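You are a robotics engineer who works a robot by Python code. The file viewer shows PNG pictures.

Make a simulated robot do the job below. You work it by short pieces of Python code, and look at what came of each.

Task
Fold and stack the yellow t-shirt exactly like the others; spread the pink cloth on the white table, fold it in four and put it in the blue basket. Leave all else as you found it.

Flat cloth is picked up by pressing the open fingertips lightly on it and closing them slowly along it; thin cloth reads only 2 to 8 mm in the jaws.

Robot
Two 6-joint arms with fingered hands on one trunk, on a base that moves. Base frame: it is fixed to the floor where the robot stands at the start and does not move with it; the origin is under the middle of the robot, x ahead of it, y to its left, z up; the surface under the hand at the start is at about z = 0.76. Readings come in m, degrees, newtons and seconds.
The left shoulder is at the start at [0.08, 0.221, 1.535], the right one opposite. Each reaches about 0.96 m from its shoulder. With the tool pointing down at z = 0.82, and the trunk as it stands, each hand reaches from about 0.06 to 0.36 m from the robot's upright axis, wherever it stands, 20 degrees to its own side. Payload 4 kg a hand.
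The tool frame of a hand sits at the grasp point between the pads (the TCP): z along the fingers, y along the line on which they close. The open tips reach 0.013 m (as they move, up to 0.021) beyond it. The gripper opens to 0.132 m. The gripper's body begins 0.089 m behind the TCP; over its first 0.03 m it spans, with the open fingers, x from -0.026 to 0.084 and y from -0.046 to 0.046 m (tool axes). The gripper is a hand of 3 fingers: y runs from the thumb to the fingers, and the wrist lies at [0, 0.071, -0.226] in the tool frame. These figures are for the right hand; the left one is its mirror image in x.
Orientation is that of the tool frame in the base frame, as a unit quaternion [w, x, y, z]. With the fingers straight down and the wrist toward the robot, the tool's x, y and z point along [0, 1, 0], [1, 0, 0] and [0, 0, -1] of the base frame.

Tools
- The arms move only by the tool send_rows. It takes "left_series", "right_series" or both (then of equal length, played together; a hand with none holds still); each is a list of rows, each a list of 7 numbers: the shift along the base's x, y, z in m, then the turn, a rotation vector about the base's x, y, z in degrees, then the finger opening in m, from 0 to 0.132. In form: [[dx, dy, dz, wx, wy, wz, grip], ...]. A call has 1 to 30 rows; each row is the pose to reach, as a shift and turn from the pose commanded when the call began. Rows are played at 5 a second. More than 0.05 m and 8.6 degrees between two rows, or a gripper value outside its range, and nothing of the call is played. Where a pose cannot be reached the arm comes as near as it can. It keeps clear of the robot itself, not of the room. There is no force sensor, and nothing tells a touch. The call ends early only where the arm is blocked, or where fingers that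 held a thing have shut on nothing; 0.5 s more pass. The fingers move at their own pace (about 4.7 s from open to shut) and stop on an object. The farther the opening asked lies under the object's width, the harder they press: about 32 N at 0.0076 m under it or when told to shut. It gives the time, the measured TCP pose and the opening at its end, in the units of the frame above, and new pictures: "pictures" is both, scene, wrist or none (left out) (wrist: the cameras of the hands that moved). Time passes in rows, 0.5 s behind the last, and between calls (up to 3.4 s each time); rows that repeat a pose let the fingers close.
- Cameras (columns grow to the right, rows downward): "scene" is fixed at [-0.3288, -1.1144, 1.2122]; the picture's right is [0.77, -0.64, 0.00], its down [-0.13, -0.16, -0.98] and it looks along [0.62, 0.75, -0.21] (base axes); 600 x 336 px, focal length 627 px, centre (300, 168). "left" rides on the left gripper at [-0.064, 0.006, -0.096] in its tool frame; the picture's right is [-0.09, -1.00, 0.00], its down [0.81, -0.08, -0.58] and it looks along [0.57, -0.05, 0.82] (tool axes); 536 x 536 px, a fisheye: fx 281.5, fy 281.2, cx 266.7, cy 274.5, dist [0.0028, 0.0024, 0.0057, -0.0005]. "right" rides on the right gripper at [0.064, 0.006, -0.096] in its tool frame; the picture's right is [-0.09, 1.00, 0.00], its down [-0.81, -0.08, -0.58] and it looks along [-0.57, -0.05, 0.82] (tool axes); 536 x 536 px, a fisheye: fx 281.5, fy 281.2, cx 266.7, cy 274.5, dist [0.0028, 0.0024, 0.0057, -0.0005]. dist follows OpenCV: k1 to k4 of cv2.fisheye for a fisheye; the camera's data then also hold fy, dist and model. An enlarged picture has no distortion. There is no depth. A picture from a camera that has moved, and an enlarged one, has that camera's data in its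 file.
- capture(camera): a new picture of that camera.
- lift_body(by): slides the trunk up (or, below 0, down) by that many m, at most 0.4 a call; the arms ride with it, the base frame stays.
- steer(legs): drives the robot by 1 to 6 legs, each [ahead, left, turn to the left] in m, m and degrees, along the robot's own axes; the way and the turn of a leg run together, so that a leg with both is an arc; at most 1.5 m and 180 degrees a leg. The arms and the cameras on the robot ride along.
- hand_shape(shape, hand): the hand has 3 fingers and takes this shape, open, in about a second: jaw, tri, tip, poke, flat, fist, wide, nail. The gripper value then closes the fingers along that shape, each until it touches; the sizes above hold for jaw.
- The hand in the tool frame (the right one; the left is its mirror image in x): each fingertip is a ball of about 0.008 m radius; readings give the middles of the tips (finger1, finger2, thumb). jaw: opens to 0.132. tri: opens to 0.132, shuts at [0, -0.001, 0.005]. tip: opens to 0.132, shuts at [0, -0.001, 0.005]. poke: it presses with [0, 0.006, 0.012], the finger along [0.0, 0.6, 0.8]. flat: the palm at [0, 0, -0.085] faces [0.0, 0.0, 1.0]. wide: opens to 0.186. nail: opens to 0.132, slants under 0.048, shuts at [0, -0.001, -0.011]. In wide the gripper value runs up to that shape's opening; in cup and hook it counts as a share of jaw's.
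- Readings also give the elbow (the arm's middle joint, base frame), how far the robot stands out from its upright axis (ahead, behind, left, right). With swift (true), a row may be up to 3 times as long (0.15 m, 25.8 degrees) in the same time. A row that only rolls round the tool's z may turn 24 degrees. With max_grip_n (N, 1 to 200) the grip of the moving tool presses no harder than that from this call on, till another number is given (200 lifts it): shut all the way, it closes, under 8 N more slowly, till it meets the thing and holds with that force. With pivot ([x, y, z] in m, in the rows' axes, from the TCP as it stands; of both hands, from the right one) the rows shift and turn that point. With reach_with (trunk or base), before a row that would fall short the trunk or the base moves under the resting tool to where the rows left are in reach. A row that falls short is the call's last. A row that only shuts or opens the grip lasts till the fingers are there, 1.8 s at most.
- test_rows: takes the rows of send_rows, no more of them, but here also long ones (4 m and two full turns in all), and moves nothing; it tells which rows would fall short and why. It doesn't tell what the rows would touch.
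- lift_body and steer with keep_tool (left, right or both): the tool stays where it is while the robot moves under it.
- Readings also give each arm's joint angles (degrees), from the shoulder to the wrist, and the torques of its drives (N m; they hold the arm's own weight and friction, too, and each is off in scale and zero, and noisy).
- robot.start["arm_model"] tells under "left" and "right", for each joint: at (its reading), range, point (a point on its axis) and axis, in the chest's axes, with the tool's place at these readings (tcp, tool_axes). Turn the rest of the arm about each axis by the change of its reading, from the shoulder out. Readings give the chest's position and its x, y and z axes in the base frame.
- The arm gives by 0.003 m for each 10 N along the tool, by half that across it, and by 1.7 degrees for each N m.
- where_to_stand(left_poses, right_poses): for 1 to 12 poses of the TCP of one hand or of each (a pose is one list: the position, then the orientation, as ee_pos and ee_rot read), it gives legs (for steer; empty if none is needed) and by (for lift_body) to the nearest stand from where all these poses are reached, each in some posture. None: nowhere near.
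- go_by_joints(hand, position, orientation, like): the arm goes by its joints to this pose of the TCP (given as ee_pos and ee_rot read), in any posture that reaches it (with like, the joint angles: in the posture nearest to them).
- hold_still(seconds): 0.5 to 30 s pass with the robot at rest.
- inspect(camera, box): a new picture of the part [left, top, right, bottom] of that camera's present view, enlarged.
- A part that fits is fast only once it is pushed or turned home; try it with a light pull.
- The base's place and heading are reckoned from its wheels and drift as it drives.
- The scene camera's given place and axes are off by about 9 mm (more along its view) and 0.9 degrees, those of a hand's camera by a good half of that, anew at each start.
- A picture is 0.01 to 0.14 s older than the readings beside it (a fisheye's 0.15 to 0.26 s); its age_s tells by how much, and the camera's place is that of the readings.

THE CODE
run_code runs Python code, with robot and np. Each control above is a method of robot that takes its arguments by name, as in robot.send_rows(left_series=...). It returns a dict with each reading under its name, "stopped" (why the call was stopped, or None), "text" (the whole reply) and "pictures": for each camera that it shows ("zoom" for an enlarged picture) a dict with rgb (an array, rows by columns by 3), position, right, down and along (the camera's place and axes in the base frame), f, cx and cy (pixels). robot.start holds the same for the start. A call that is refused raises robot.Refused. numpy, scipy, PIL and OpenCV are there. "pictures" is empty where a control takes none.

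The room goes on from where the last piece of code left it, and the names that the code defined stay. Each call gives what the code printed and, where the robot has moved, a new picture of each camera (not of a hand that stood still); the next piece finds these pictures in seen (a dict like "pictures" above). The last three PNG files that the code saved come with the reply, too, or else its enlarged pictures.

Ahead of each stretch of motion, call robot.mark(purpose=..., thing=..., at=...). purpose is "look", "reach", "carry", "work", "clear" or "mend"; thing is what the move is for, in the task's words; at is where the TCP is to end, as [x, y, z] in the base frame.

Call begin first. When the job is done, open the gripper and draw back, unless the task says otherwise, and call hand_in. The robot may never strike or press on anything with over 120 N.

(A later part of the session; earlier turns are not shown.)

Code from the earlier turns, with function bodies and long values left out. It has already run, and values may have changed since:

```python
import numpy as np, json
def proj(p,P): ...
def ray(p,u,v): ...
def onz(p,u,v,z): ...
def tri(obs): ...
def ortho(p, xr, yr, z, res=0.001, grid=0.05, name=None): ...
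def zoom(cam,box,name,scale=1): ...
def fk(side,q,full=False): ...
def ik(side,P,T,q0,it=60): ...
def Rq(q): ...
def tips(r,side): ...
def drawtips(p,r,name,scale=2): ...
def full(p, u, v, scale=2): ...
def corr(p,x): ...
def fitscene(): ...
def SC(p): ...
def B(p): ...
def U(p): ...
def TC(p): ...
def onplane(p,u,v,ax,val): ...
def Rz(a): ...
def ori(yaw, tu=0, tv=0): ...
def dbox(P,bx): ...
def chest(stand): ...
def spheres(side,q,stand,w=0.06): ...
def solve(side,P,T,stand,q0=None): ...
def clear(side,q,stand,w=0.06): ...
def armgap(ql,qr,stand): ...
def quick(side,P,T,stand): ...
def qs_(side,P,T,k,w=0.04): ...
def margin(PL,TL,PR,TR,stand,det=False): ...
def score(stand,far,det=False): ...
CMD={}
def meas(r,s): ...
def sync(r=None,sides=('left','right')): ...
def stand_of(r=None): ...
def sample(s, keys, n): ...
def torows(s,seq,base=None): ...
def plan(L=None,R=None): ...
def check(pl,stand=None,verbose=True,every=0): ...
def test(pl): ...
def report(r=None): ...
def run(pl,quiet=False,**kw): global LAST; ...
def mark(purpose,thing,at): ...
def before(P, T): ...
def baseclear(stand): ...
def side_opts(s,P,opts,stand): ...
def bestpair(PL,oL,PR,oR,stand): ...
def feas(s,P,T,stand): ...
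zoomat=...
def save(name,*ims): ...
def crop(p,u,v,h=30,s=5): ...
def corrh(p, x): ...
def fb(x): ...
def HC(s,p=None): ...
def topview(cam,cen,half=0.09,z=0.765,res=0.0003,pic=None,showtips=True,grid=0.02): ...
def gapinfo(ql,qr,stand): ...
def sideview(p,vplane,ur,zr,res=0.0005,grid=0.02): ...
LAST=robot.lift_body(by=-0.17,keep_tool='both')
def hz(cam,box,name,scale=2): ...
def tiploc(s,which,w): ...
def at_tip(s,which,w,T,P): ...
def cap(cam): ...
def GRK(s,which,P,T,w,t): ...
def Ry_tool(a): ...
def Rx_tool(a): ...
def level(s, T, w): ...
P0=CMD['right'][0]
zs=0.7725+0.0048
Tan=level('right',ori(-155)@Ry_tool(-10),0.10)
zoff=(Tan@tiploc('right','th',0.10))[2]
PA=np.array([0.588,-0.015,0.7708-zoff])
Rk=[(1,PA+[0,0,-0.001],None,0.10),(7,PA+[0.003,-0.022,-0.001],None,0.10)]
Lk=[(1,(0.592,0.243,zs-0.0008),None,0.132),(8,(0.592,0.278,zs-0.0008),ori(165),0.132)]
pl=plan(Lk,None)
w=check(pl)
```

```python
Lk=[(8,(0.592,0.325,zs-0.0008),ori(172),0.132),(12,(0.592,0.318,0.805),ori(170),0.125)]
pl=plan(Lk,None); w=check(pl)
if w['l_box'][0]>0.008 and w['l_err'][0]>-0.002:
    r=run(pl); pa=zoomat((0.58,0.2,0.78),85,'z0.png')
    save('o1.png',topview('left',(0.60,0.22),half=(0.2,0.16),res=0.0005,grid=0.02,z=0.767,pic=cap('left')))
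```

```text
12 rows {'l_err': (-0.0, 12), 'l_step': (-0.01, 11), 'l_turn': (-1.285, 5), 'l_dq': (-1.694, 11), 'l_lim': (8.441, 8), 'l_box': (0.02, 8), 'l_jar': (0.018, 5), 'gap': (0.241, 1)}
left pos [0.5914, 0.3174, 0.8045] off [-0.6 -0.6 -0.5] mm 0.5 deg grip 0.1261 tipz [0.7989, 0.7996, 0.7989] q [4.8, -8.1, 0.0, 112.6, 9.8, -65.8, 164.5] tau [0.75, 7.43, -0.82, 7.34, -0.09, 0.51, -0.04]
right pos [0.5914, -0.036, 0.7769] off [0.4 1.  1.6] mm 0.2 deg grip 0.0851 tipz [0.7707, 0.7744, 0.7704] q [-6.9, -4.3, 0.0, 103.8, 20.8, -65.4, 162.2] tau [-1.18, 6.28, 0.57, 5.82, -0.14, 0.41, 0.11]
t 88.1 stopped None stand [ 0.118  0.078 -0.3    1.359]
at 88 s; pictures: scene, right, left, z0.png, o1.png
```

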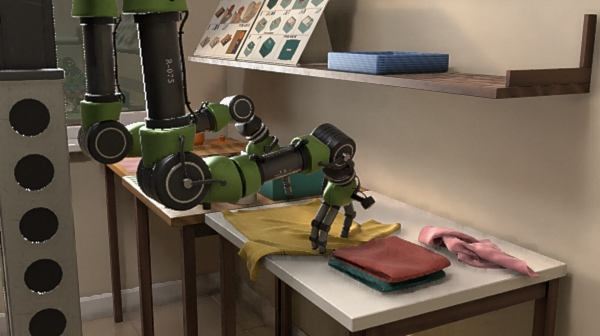

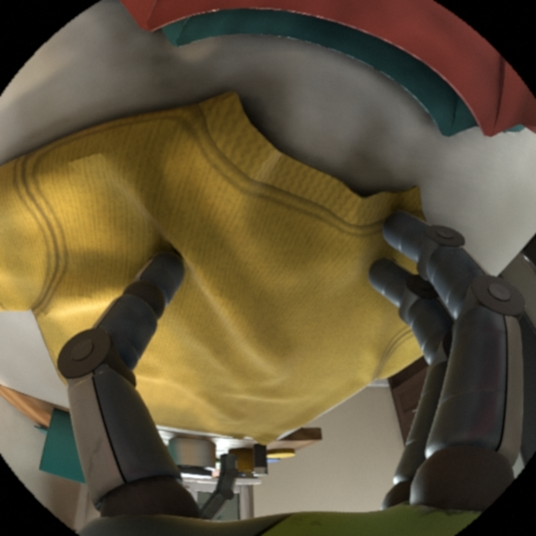

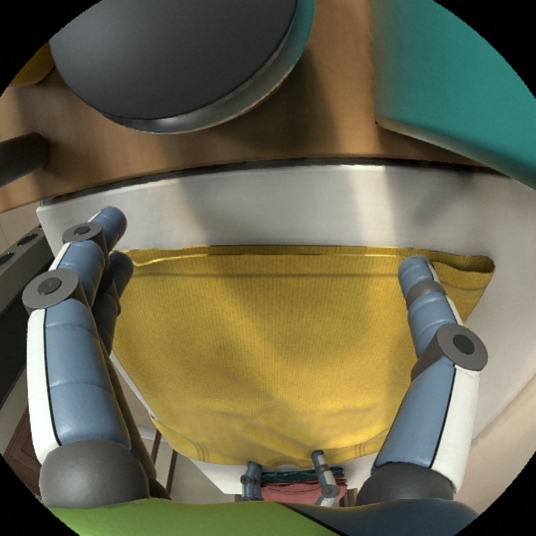

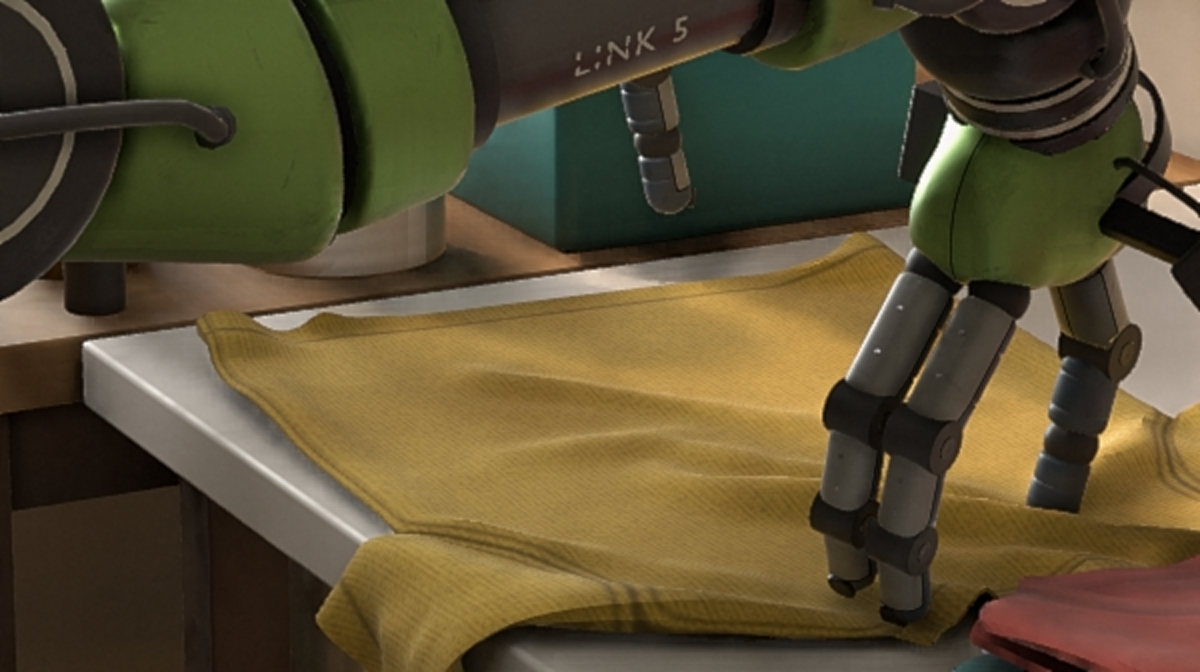

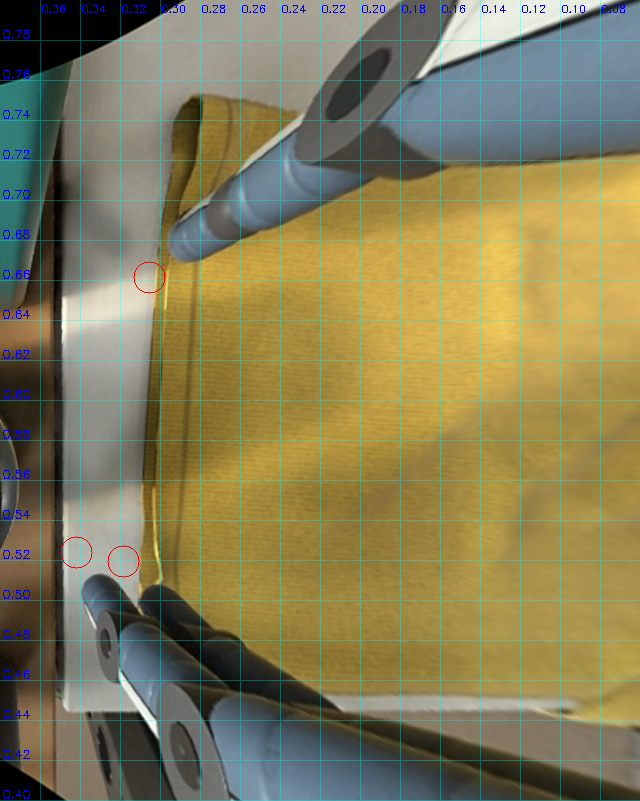

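```python
P0=CMD['right'][0]
TRf=ori(-150,18); TLf=ori(157)@Ry_tool(-20)
Rk=[(1,P0+[0,0,0.0003],None,0.106),(4,P0+[0,0,0.0003],None,0.106),(7,P0+[0.005,0.002,0.03],Tan,0.10),(18,(0.795,0.02,0.835),TRf,0.045)]
Lk=[(3,(0.595,0.305,0.815),None,0.11),(18,(0.735,0.268,0.825),TLf,0.045)]
pl=plan(Lk,Rk); w=check(pl,every=6)
mark('reach','yellow t-shirt',(0.80,0.02,0.78))
if min(w['l_err'][0],w['r_err'][0])>-0.002 and w['gap'][0]>0.005 and w['l_box'][0]>0.008 and w['r_shelf'][0]>0.012:
    r=run(pl); pa=zoomat((0.76,0.15,0.78),75,'z0.png')
    save('o1.png',topview('left',(0.72,0.25),half=0.1,res=0.00033,z=0.767,pic=cap('left')),topview('right',(0.77,0.03),half=0.1,res=0.00033,z=0.767,pic=cap('right')))
```

```text
1 [  6.  -8.   0. 113.  11. -66. 164.] [ -7.  -4.   0. 103.  21. -65. 163.]
7 [ -0.  -4.   0. 111.   5. -67. 167.] [ -8.  -3.   0. 107.  20. -70. 165.]
13 [ -7.   6.   0.  99.  -4. -62. 163.] [-13.   8.   0.  96.  13. -57. 162.]
18 [ -9.  10.   0.  92.  -7. -59. 160.] [-16.  17.   0.  83.   9. -44. 159.]
18 rows {'l_err': (-0.0, 18), 'l_step': (-0.014, 10), 'l_turn': (-2.378, 11), 'l_dq': (-2.161, 12), 'l_lim': (4.96, 6), 'l_shelf': (0.075, 18), 'l_box': (0.019, 7), 'l_jar': (0.034, 1), 'r_err': (-0.0, 18), 'r_step': (-0.028, 13), 'r_turn': (-3.504, 13), 'r_dq': (-3.769, 14), 'r_lim': (7.093, 8), 'r_shelf': (0.061, 18), 'gap': (0.125, 18)}
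left pos [0.735, 0.2675, 0.8243] off [ 0.  -0.5 -0.7] mm 0.6 deg grip 0.0436 tipz [0.8228, 0.8158, 0.8205] q [-10.0, 10.4, 0.0, 92.7, -8.0, -59.6, 161.6] tau [0.43, 12.7, -0.91, 7.95, -0.36, 0.73, -0.04]
right pos [0.7955, 0.0207, 0.8352] off [0.5 0.7 0.2] mm 0.3 deg grip 0.0455 tipz [0.823, 0.8198, 0.8402] q [-15.2, 16.2, 0.0, 83.9, 8.9, -44.2, 158.6] tau [-0.73, 13.48, 0.59, 8.0, -0.02, 0.92, 0.12]
t 92.4 stopped None stand [ 0.118  0.078 -0.3    1.359]
at 92 s; pictures: scene, right, left, z0.png, o1.png
```

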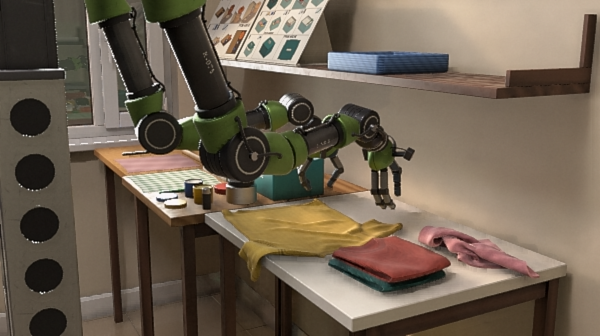

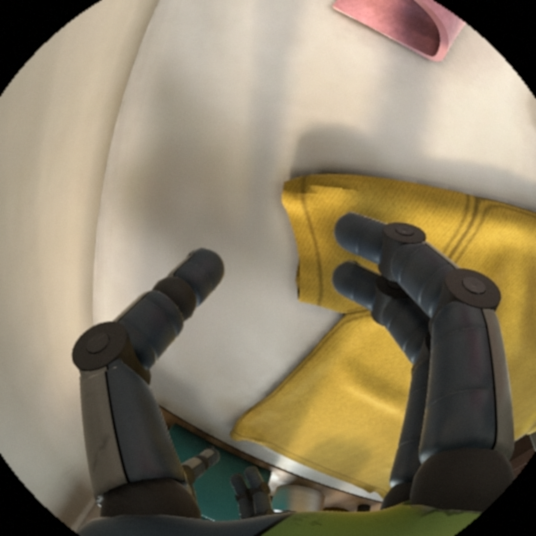

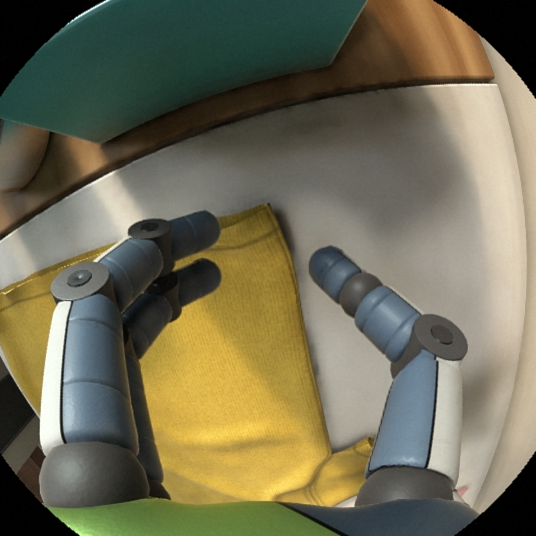

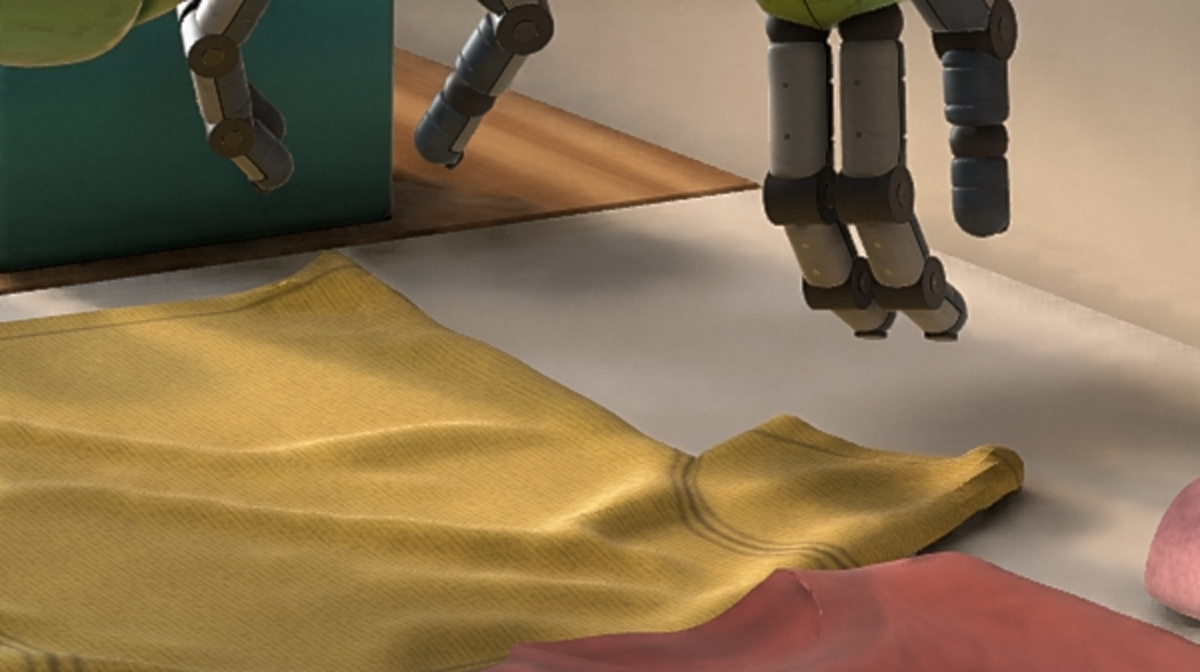

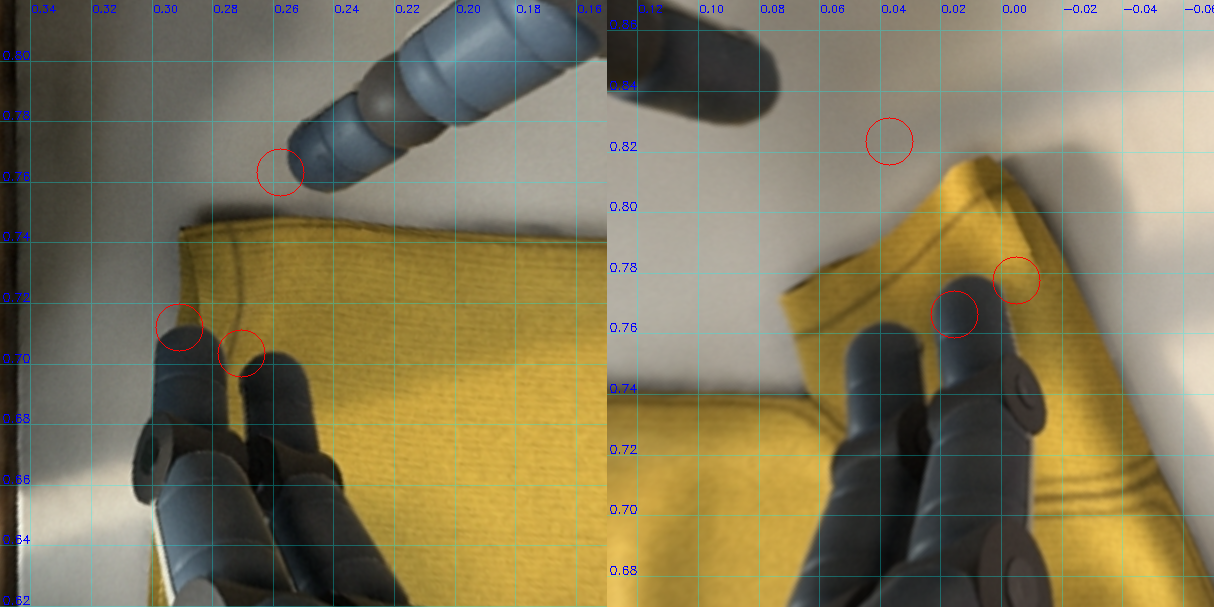

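```python
Lc=HC('left'); Rc=HC('right')
print('corner',tri([(pa,332/2,251/2),(Lc,268,204)]),tri([(pa,332/2,251/2),(Lc,268,204),(Rc,231,434)]))
print('tip',tri([(pa,990/2,446/2),(Rc,283,197)]),tri([(pa,1022/2,470/2),(Rc,289,180)]))
print('lower',tri([(pa,785/2,415/2),(Rc,299,301)]))
a=hz('right',[250,150,420,320],'z0.png'); b=hz('right',[190,330,330,470],'z1.png')
```

```text
corner (array([0.743, 0.291, 0.776]), [0.0009261596095517318, 0.0009261596095515908]) (array([0.744, 0.291, 0.774]), [0.002623846796210882, 0.0004964819322946732, 0.0024115285394575767])
tip (array([0.814, 0.013, 0.772]), [0.0011883140595762287, 0.0011883140595761311]) (array([0.817, 0.002, 0.767]), [0.00011824928947177664, 0.000118249289471747])
lower (array([0.774, 0.068, 0.774]), [0.0013537277538431228, 0.0013537277538431404])
at 92 s; pictures: z0.png, z1.png
```

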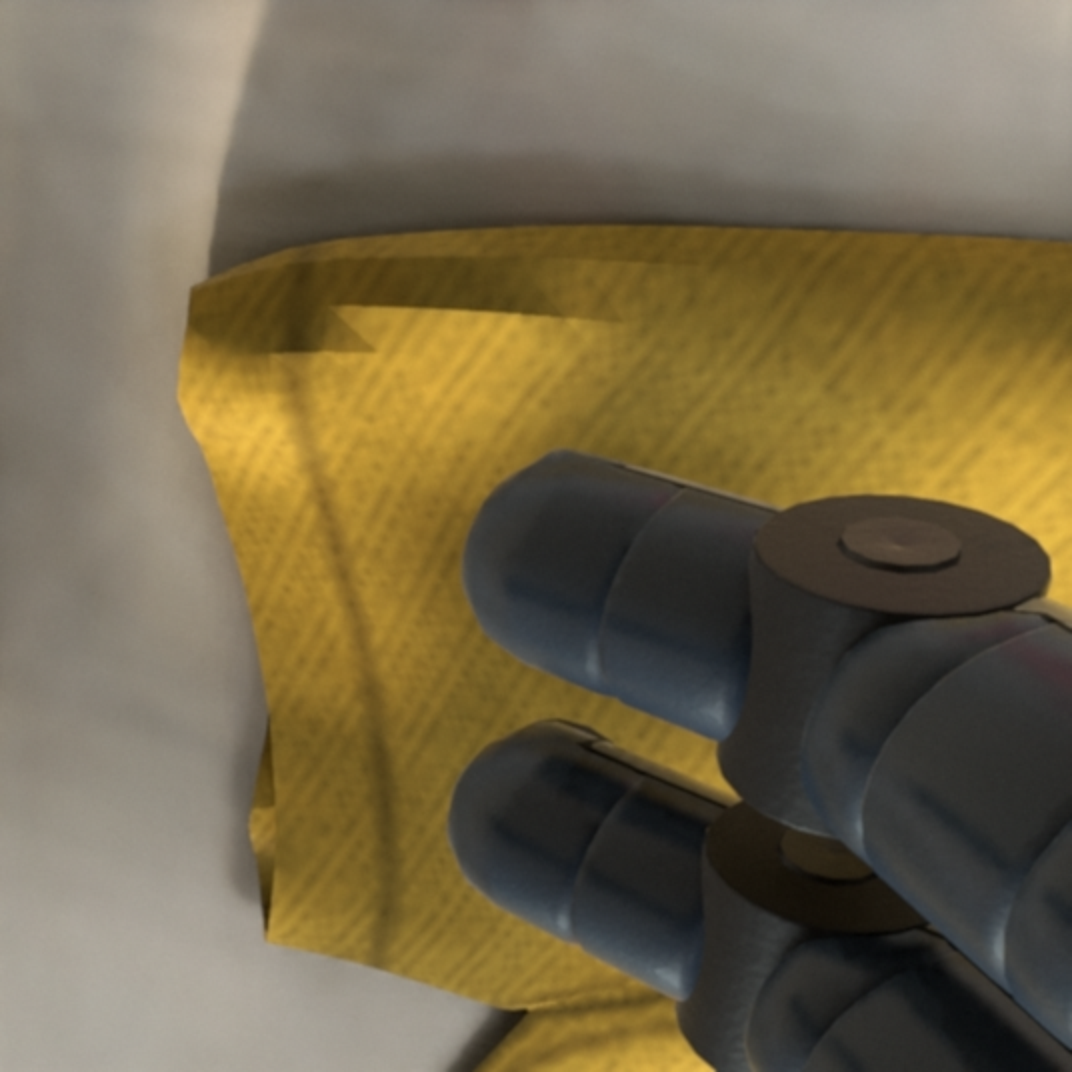

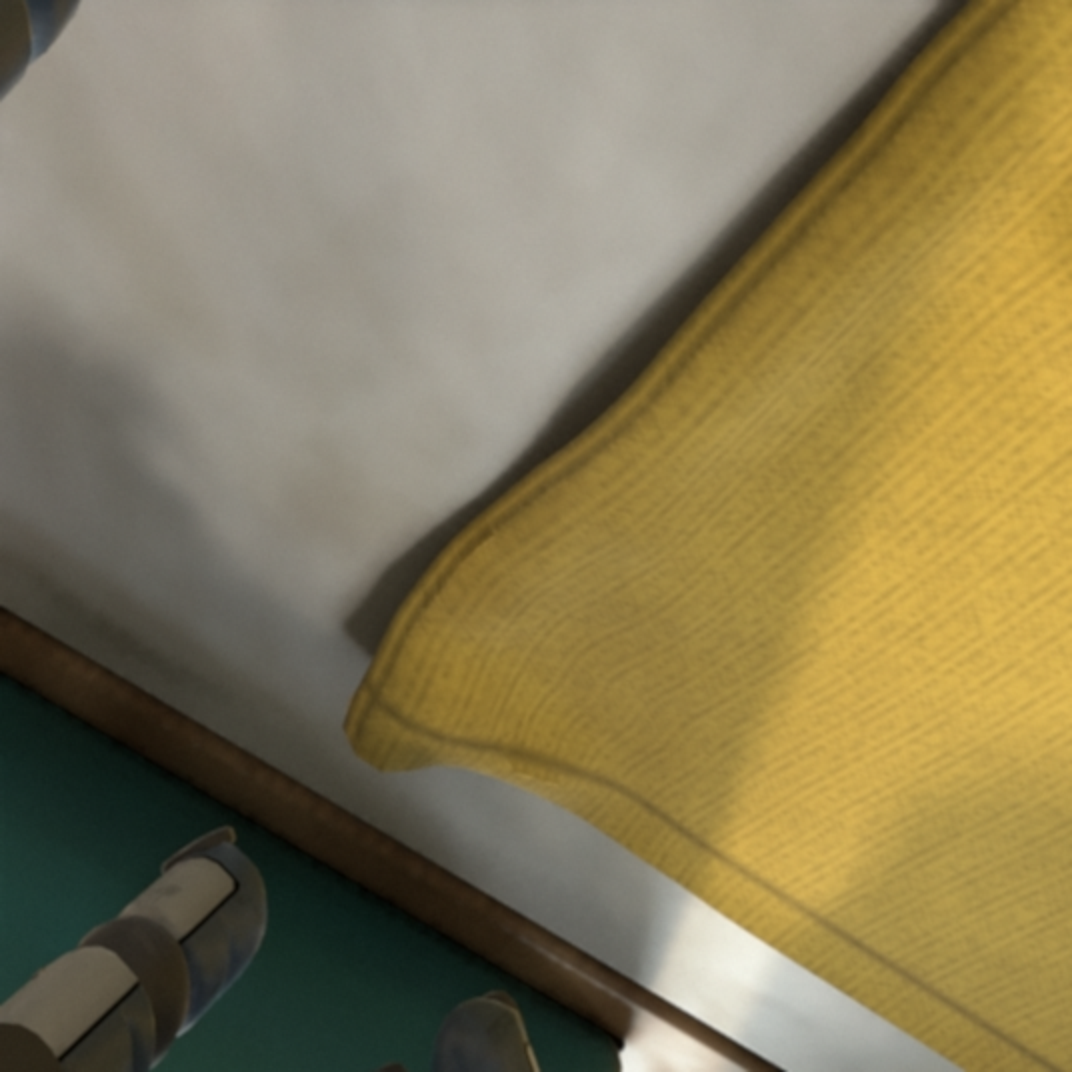

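```python
def lowf(s,T,w): return min(('f1','f2'),key=lambda k:(T@tiploc(s,k,w))[2])
def roll_for(s,T,w,dz):   # thumb centre dz above the lower finger's
    for _ in range(5):
        zf=(T@tiploc(s,lowf(s,T,w),w))[2]; zt=(T@tiploc(s,'th',w))[2]
        T=T@Rx_tool(np.degrees((zf+dz-zt)/(w+0.017)))
    return T
def edge_grip(s,Tb,xy,w0,t0,which=None,zf=0.7703,dz=-0.002,n=9):
    T=roll_for(s,Tb,w0*0.7,dz); k=lowf(s,T,w0); kk=which or k
    def pose(w,z):
        P=at_tip(s,kk,w,T,(xy[0],xy[1],0)); P[2]=z-(T@tiploc(s,k,w))[2]; return P
    keys=[(t0-3,pose(w0,zf+0.014),T,w0),(t0,pose(w0,zf+0.0005),T,w0),(t0+1,pose(w0,zf+0.0003),T,w0*(1-1/n)),(t0+n,pose(w0/n+0.002,zf),T,0),(t0+n+2,pose(0.004,zf),T,0)]
    print(s,'tips open',[(keys[1][1]+T@tiploc(s,a,w0)).round(4).tolist() for a in('f1','f2','th')],'shut',[(keys[-1][1]+T@tiploc(s,a,0.004)).round(4).tolist() for a in('f1','f2','th')])
    return keys
Lk=edge_grip('left',ori(160)@Ry_tool(-17),(0.717,0.271),0.034,9)
Rk=edge_grip('right',ori(-152),(0.784,0.009),0.034,9,which='f')
pl=plan(Lk,Rk); w=check(pl,every=6)
if min(w['l_err'][0],w['r_err'][0])>-0.002 and w['gap'][0]>0.005 and w['l_box'][0]>0.005 and w['r_shelf'][0]>0.012:
    r=run(pl); pa=zoomat((0.76,0.15,0.78),75,'z0.png')
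    a=hz('right',[190,170,370,350],'z1.png',1); b=hz('left',[170,170,350,350],'z2.png',1)
```

```text
left tips open [[0.7248, 0.2926, 0.7778], [0.717, 0.271, 0.7708], [0.7691, 0.2666, 0.7672]] shut [[0.7248, 0.2926, 0.7773], [0.717, 0.271, 0.7703], [0.7408, 0.2753, 0.7714]]
right tips open [[0.7896, -0.0016, 0.7708], [0.7784, 0.0196, 0.7708], [0.829, 0.0329, 0.7681]] shut [[0.7896, -0.0016, 0.7703], [0.7784, 0.0196, 0.7703], [0.8026, 0.0189, 0.7698]]
1 [ -9.  11.   0.  92.  -7. -60. 161.] [-15.  18.   0.  81.   9. -45. 159.]
7 [ -9.  18.   0.  76. -10. -62. 166.] [-14.  34.   0.  53.  10. -52. 162.]
13 [ -9.  18.   0.  76. -10. -61. 167.] [-14.  33.   0.  53.  11. -51. 162.]
19 [ -9.  16.   0.  79. -10. -62. 166.] [-14.  31.   0.  57.  11. -53. 162.]
20 [ -9.  16.   0.  79. -10. -62. 166.] [-14.  31.   0.  57.  11. -53. 162.]
20 rows {'l_err': (-0.0, 20), 'l_step': (-0.008, 4), 'l_turn': (-2.709, 4), 'l_dq': (-3.592, 4), 'l_lim': (5.233, 10), 'l_shelf': (0.06, 4), 'l_box': (0.035, 17), 'r_err': (-0.0, 20), 'r_step': (-0.011, 4), 'r_turn': (-5.265, 4), 'r_dq': (-7.032, 4), 'r_lim': (9.559, 5), 'r_shelf': (0.039, 3), 'gap': (0.126, 1)}
left pos [0.7307, 0.2767, 0.7767] off [ 0.1 -0.5 -0.2] mm 0.6 deg grip 0.0026 tipz [0.7784, 0.7714, 0.7795] q [-9.4, 16.0, 0.0, 79.2, -10.7, -62.2, 167.4] tau [0.17, 14.27, -1.0, 7.51, -0.45, 0.43, -0.02]
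right pos [0.7939, 0.0147, 0.7742] off [ 0.7  0.8 -0.4] mm 0.2 deg grip 0.0086 tipz [0.7731, 0.7723, 0.7751] q [-13.5, 30.0, 0.0, 58.4, 10.5, -53.8, 161.9] tau [-0.63, 17.37, 0.67, 7.24, -0.02, 0.52, 0.13]
t 97.5 stopped None stand [ 0.118  0.078 -0.3    1.359]
at 97 s; pictures: scene, right, left, z0.png, z1.png, z2.png
```

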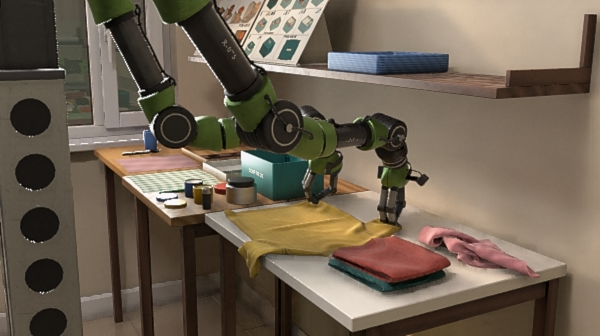

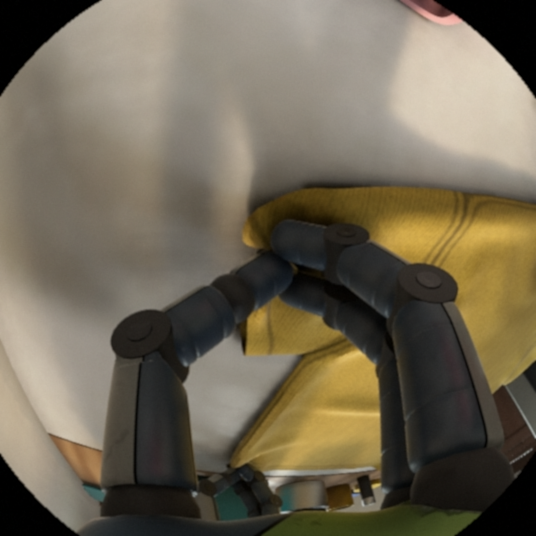

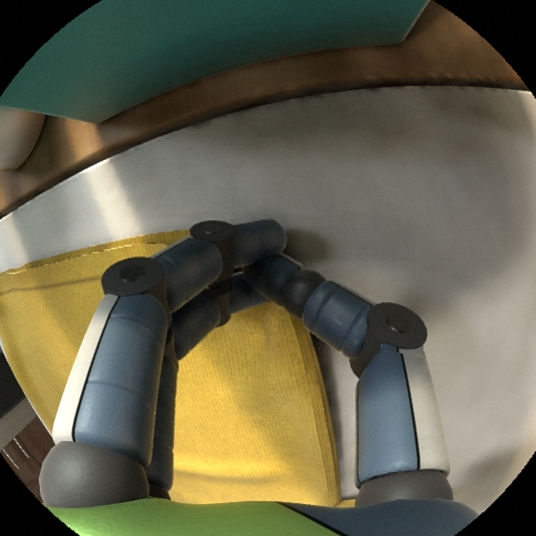

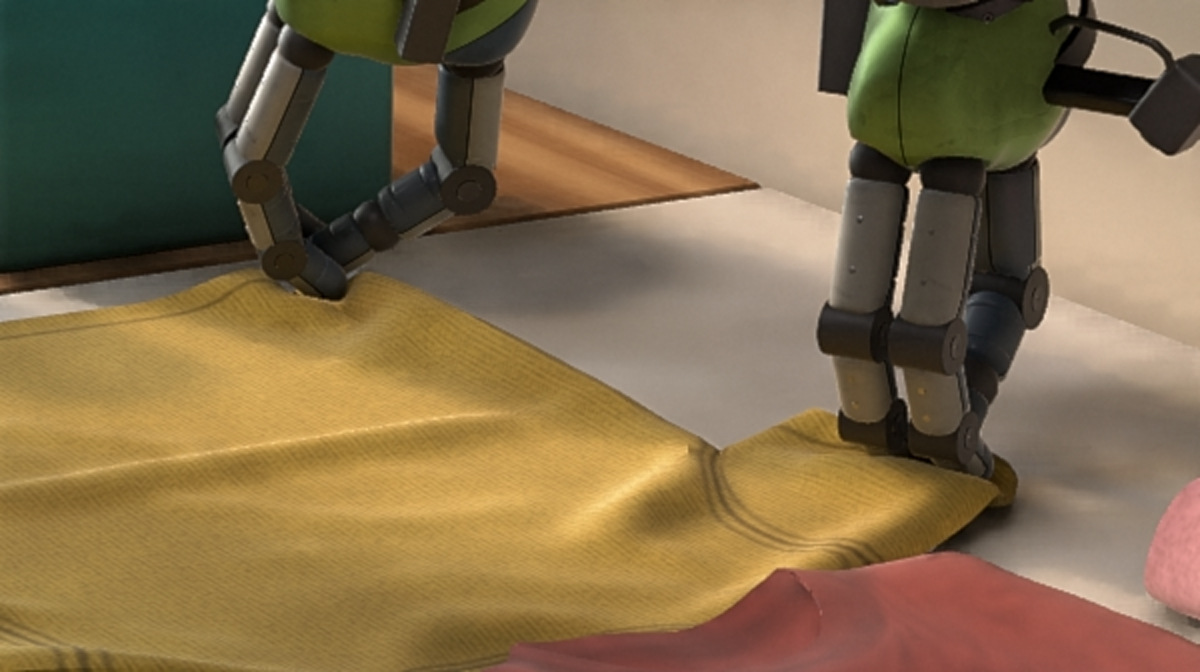

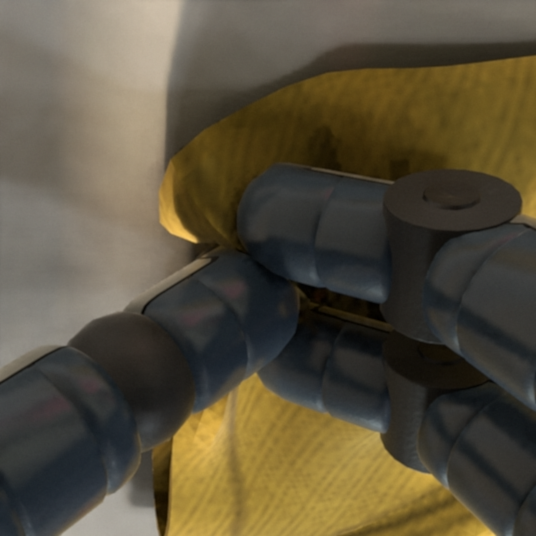

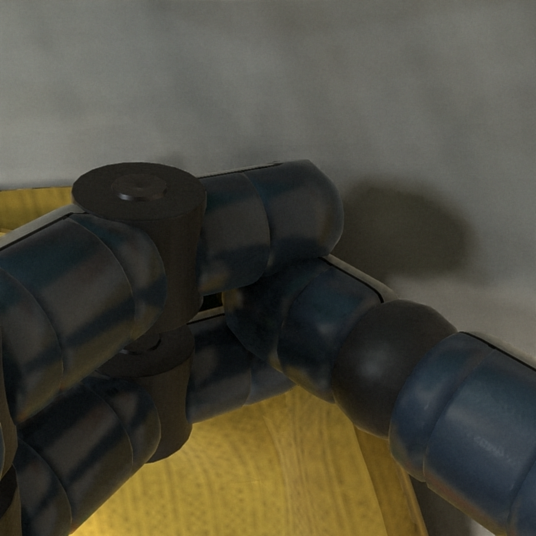

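```python
print(LAST['left_fingertips'],LAST['right_fingertips'])
mark('mend','yellow t-shirt',(0.74,0.27,0.79))
P0,T0=CMD['left']
r=run(plan([(2,P0+[0,0,0.008],None,0.012),(7,P0+[0.016,-0.006,0.017],None,0.04)],None))
pa=zoomat((0.74,0.26,0.78),50,'z0.png'); b=hz('left',[170,170,350,350],'z2.png',2); a=hz('right',[180,400,320,520],'z1.png',2)
```

```text
[[-0.0122, 0.0009, 0.0022], [0.0119, 0.0019, 0.0022], [-0.0004, 0.0015, -0.0026]] [[0.0128, 0.0054, 0.0015], [-0.0119, 0.0054, 0.0023], [0.0004, -0.0033, -0.0011]]
left pos [0.7463, 0.2704, 0.7932] off [-0.4 -0.8 -0.7] mm 0.7 deg grip 0.0403 tipz [0.7973, 0.7894, 0.7843] q [-9.8, 18.7, 0.0, 78.1, -10.8, -63.8, 167.5] tau [-0.37, 16.12, -0.93, 7.53, -0.57, 0.42, 0.02]
right pos [0.7939, 0.0147, 0.7742] off [ 0.7  0.8 -0.4] mm 0.2 deg grip 0.0086 tipz [0.7731, 0.7723, 0.7751] q [-13.5, 30.0, 0.0, 58.5, 10.5, -53.8, 161.9] tau [-0.66, 17.09, 0.57, 7.33, -0.02, 0.52, 0.14]
t 99.4 stopped None stand [ 0.118  0.078 -0.3    1.359]
at 99 s; pictures: scene, left, z0.png, z2.png, z1.png
```

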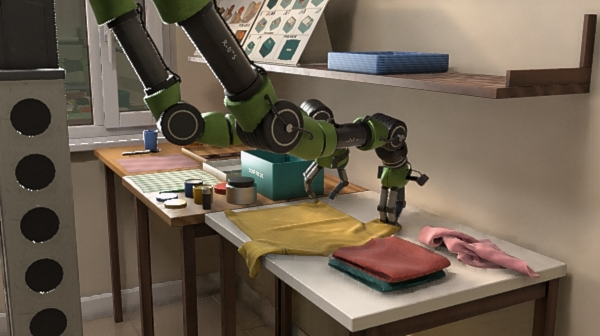

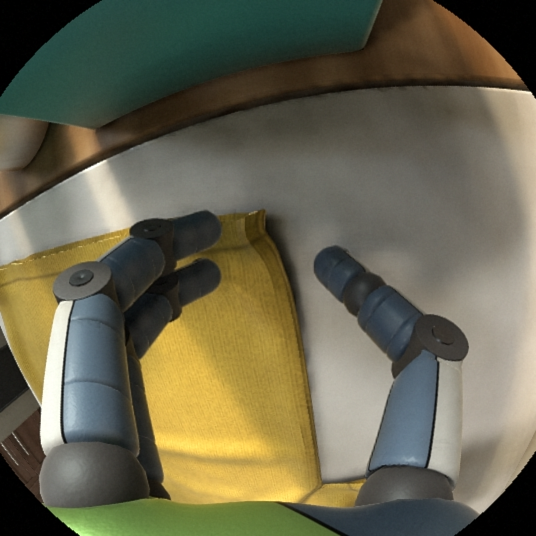

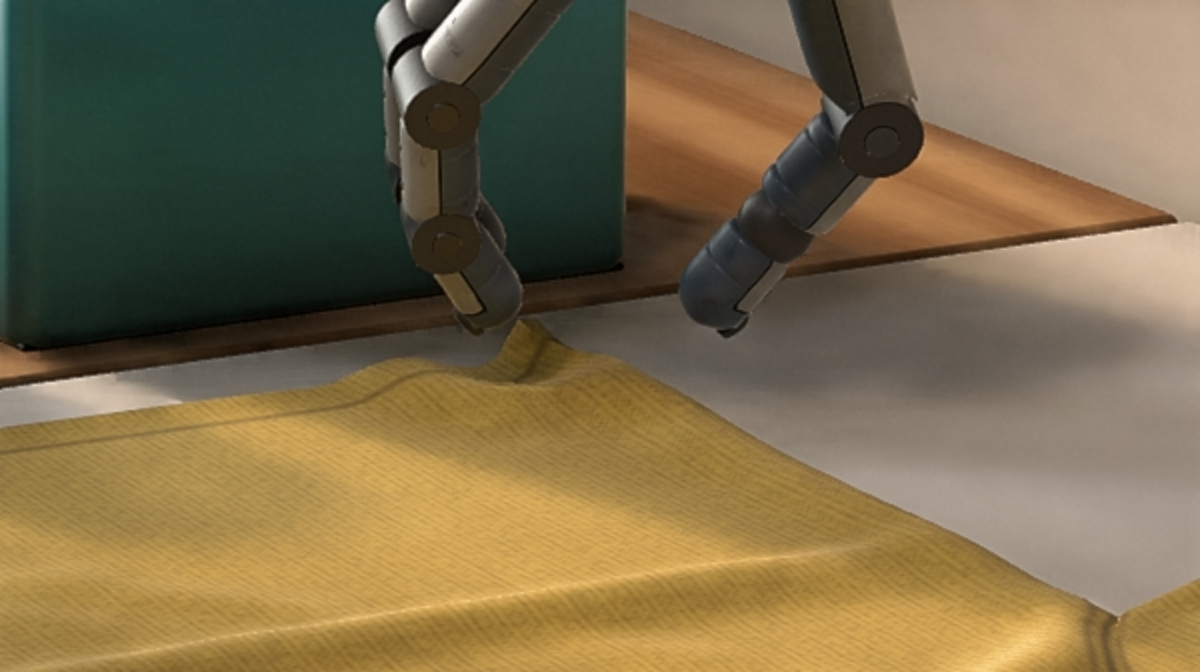

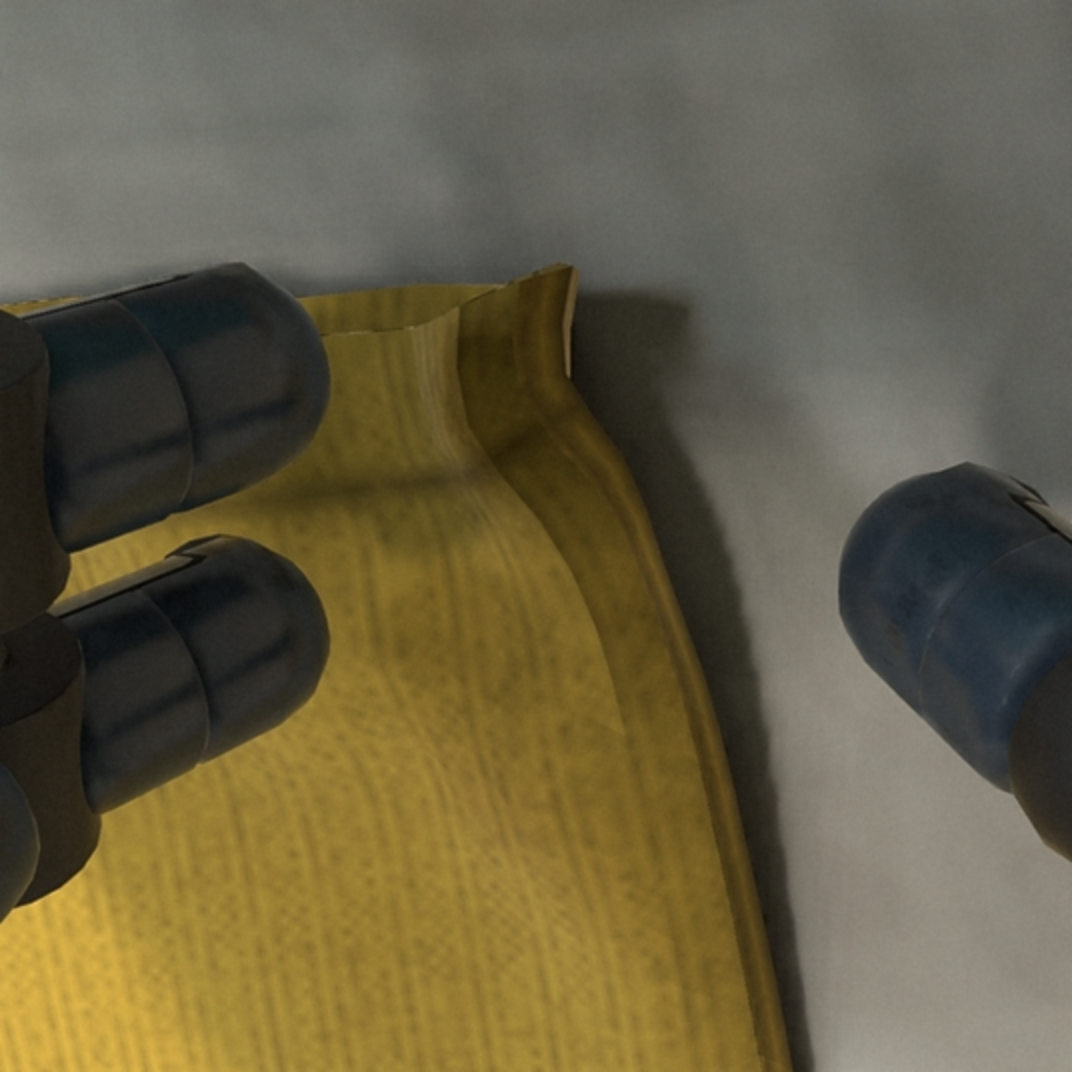

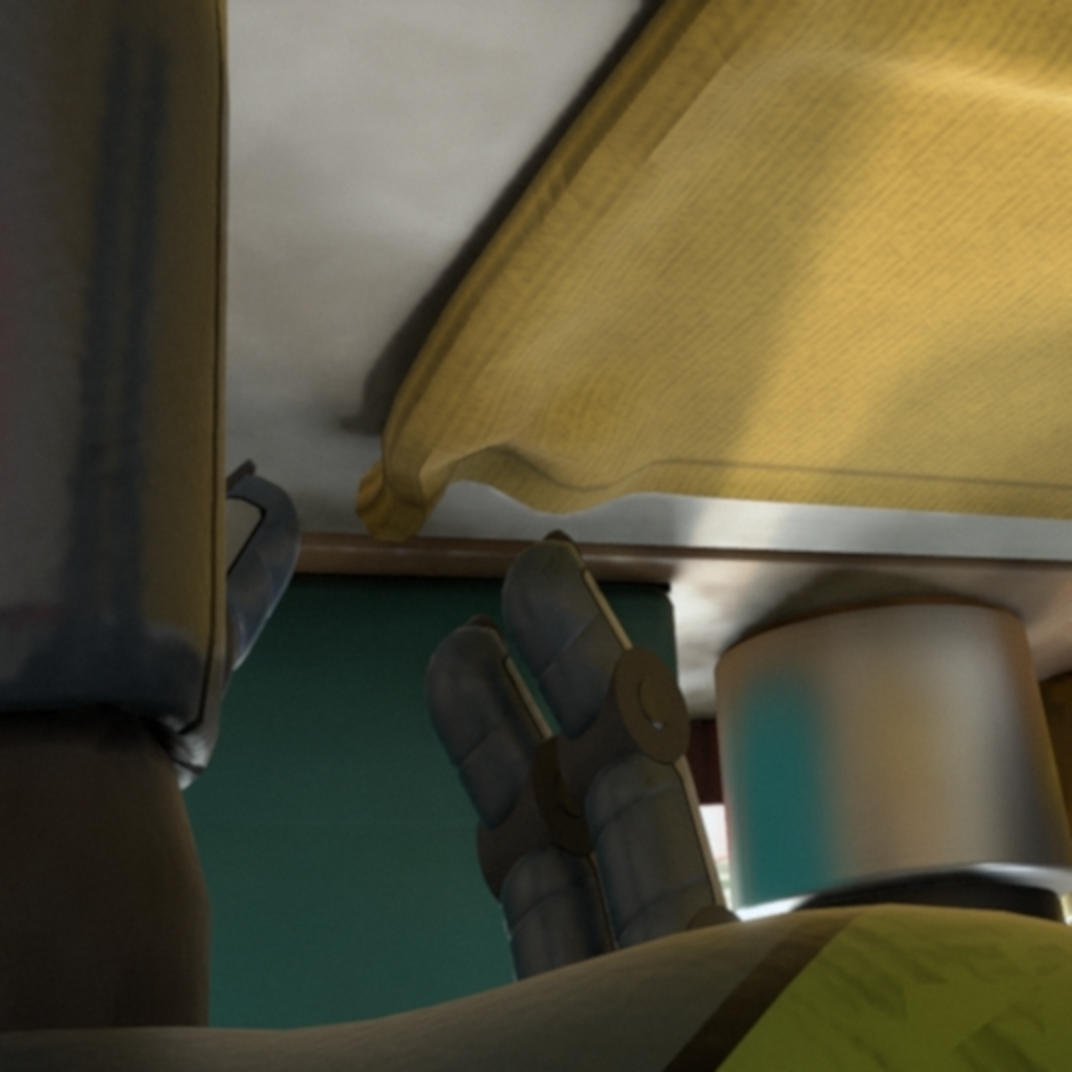

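```python
print('corner',tri([(pa,524/2,320/2),(b,570/2,264/2),(a,375/2,535/2)]))
# height of the side edge: match the scene silhouette against the left camera's edge
edgeL=[(575,385),(622,455),(655,540),(690,640),(725,770),(760,930)]
sil=np.array([(560,345),(612,358),(660,388),(720,420),(800,463),(900,508),(1000,565)])/2
for u_,v_ in edgeL:
    zs_=np.arange(0.76,0.79,0.0005); Ps=np.array([onz(b,u_/2,v_/2,z) for z in zs_]); uv=proj(pa,Ps)
    d=np.abs(uv[:,1]-np.interp(uv[:,0],sil[:,0],sil[:,1])); print(Ps[d.argmin()].round(4))
```

```text
corner (array([0.744, 0.293, 0.775]), [0.0022882712077130765, 0.0036632356547773694, 0.0016357925757558003])
[0.745 0.282 0.771]
[0.748 0.276 0.771]
[0.749 0.268 0.771]
[0.751 0.258 0.769]
[0.751 0.245 0.768]
[0.752 0.228 0.767]
at 99 s; pictures: none, as the robot has not moved
```

```python
def stop_grip(s,Tb,xy,w0,t0,zf=0.7703,zt=0.7675,n=9,fixed='th',lag=1.0,wend=0.006):
    # 'fixed' tip stays at xy; thumb and lower finger keep their heights while the jaws close
    def pose(w,dz=0):
        T=roll_for(s,Tb,w,zt-zf); P=at_tip(s,fixed,w,T,(xy[0],xy[1],0)) if fixed!='tcp' else np.array([xy[0],xy[1],0.]); P[2]=zt+dz-(T@tiploc(s,'th',w))[2]; return P,T
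    keys=[(t0-3,*pose(w0,0.012),w0),(t0,*pose(w0),w0)]
    for i in range(1,n+2):
        keys.append((t0+i,*pose(max(wend,w0*(1-(i-lag)/n)) if i>lag else w0),max(0,w0*(1-i/n))))
    keys.append((t0+n+2,*pose(wend),0))
    print(s,'open',[(keys[1][1]+keys[1][2]@tiploc(s,a,w0)).round(4).tolist() for a in('f1','f2','th')],'shut',[(keys[-1][1]+keys[-1][2]@tiploc(s,a,wend)).round(4).tolist() for a in('f1','f2','th')])
    return keys
Lk=stop_grip('left',ori(163)@Ry_tool(-6),(0.761,0.255),0.038,6)
pl=plan(Lk,None); w=check(pl,every=6)
if w['l_err'][0]>-0.002 and w['l_box'][0]>0.008:
    r=run(pl); print(r['left_fingertips']); pa=zoomat((0.74,0.26,0.78),50,'z0.png'); b=hz('left',[170,170,350,350],'z2.png',1); a=hz('right',[180,400,320,520],'z1.png',1)
```

```text
left open [[0.7119, 0.282, 0.7728], [0.7049, 0.2592, 0.7703], [0.761, 0.255, 0.7675]] shut [[0.7427, 0.2726, 0.7728], [0.7357, 0.2498, 0.7703], [0.761, 0.255, 0.7675]]
1 [ -8.  18.   0.  79.  -7. -63. 166.] [-14.  31.   0.  57.  11. -53. 162.]
7 [ -5.  16.   0.  80.   2. -60. 166.] [-14.  31.   0.  57.  11. -53. 162.]
13 [ -6.  21.   0.  73.   0. -63. 167.] [-14.  31.   0.  57.  11. -53. 162.]
17 [ -6.  24.   0.  69.  -0. -65. 168.] [-14.  31.   0.  57.  11. -53. 162.]
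17 rows {'l_err': (-0.0, 17), 'l_step': (-0.008, 2), 'l_turn': (-5.752, 2), 'l_dq': (-5.704, 2), 'l_lim': (4.03, 15), 'l_shelf': (0.059, 1), 'l_box': (0.026, 3), 'gap': (0.132, 15)}
left pos [0.7504, 0.2573, 0.7742] off [ 0.  -0.2  0.2] mm 0.5 deg grip 0.0086 tipz [0.7749, 0.7721, 0.7729] q [-6.8, 23.6, 0.0, 69.4, -1.2, -65.0, 168.8] tau [0.15, 16.27, -1.03, 7.42, -0.29, 0.48, -0.02]
right pos [0.7938, 0.0147, 0.7743] off [ 0.6  0.8 -0.3] mm 0.2 deg grip 0.0086 tipz [0.7732, 0.7724, 0.7752] q [-13.5, 30.0, 0.0, 58.5, 10.5, -53.8, 161.9] tau [-0.78, 17.52, 0.39, 7.09, 0.03, 0.59, 0.13]
t 103.6 stopped None stand [ 0.118  0.078 -0.3    1.359]
[[-0.0125, 0.0078, 0.0025], [0.0118, 0.0082, 0.0027], [0.0, -0.0053, 0.0001]]
at 104 s; pictures: scene, left, z0.png, z2.png, z1.png
```

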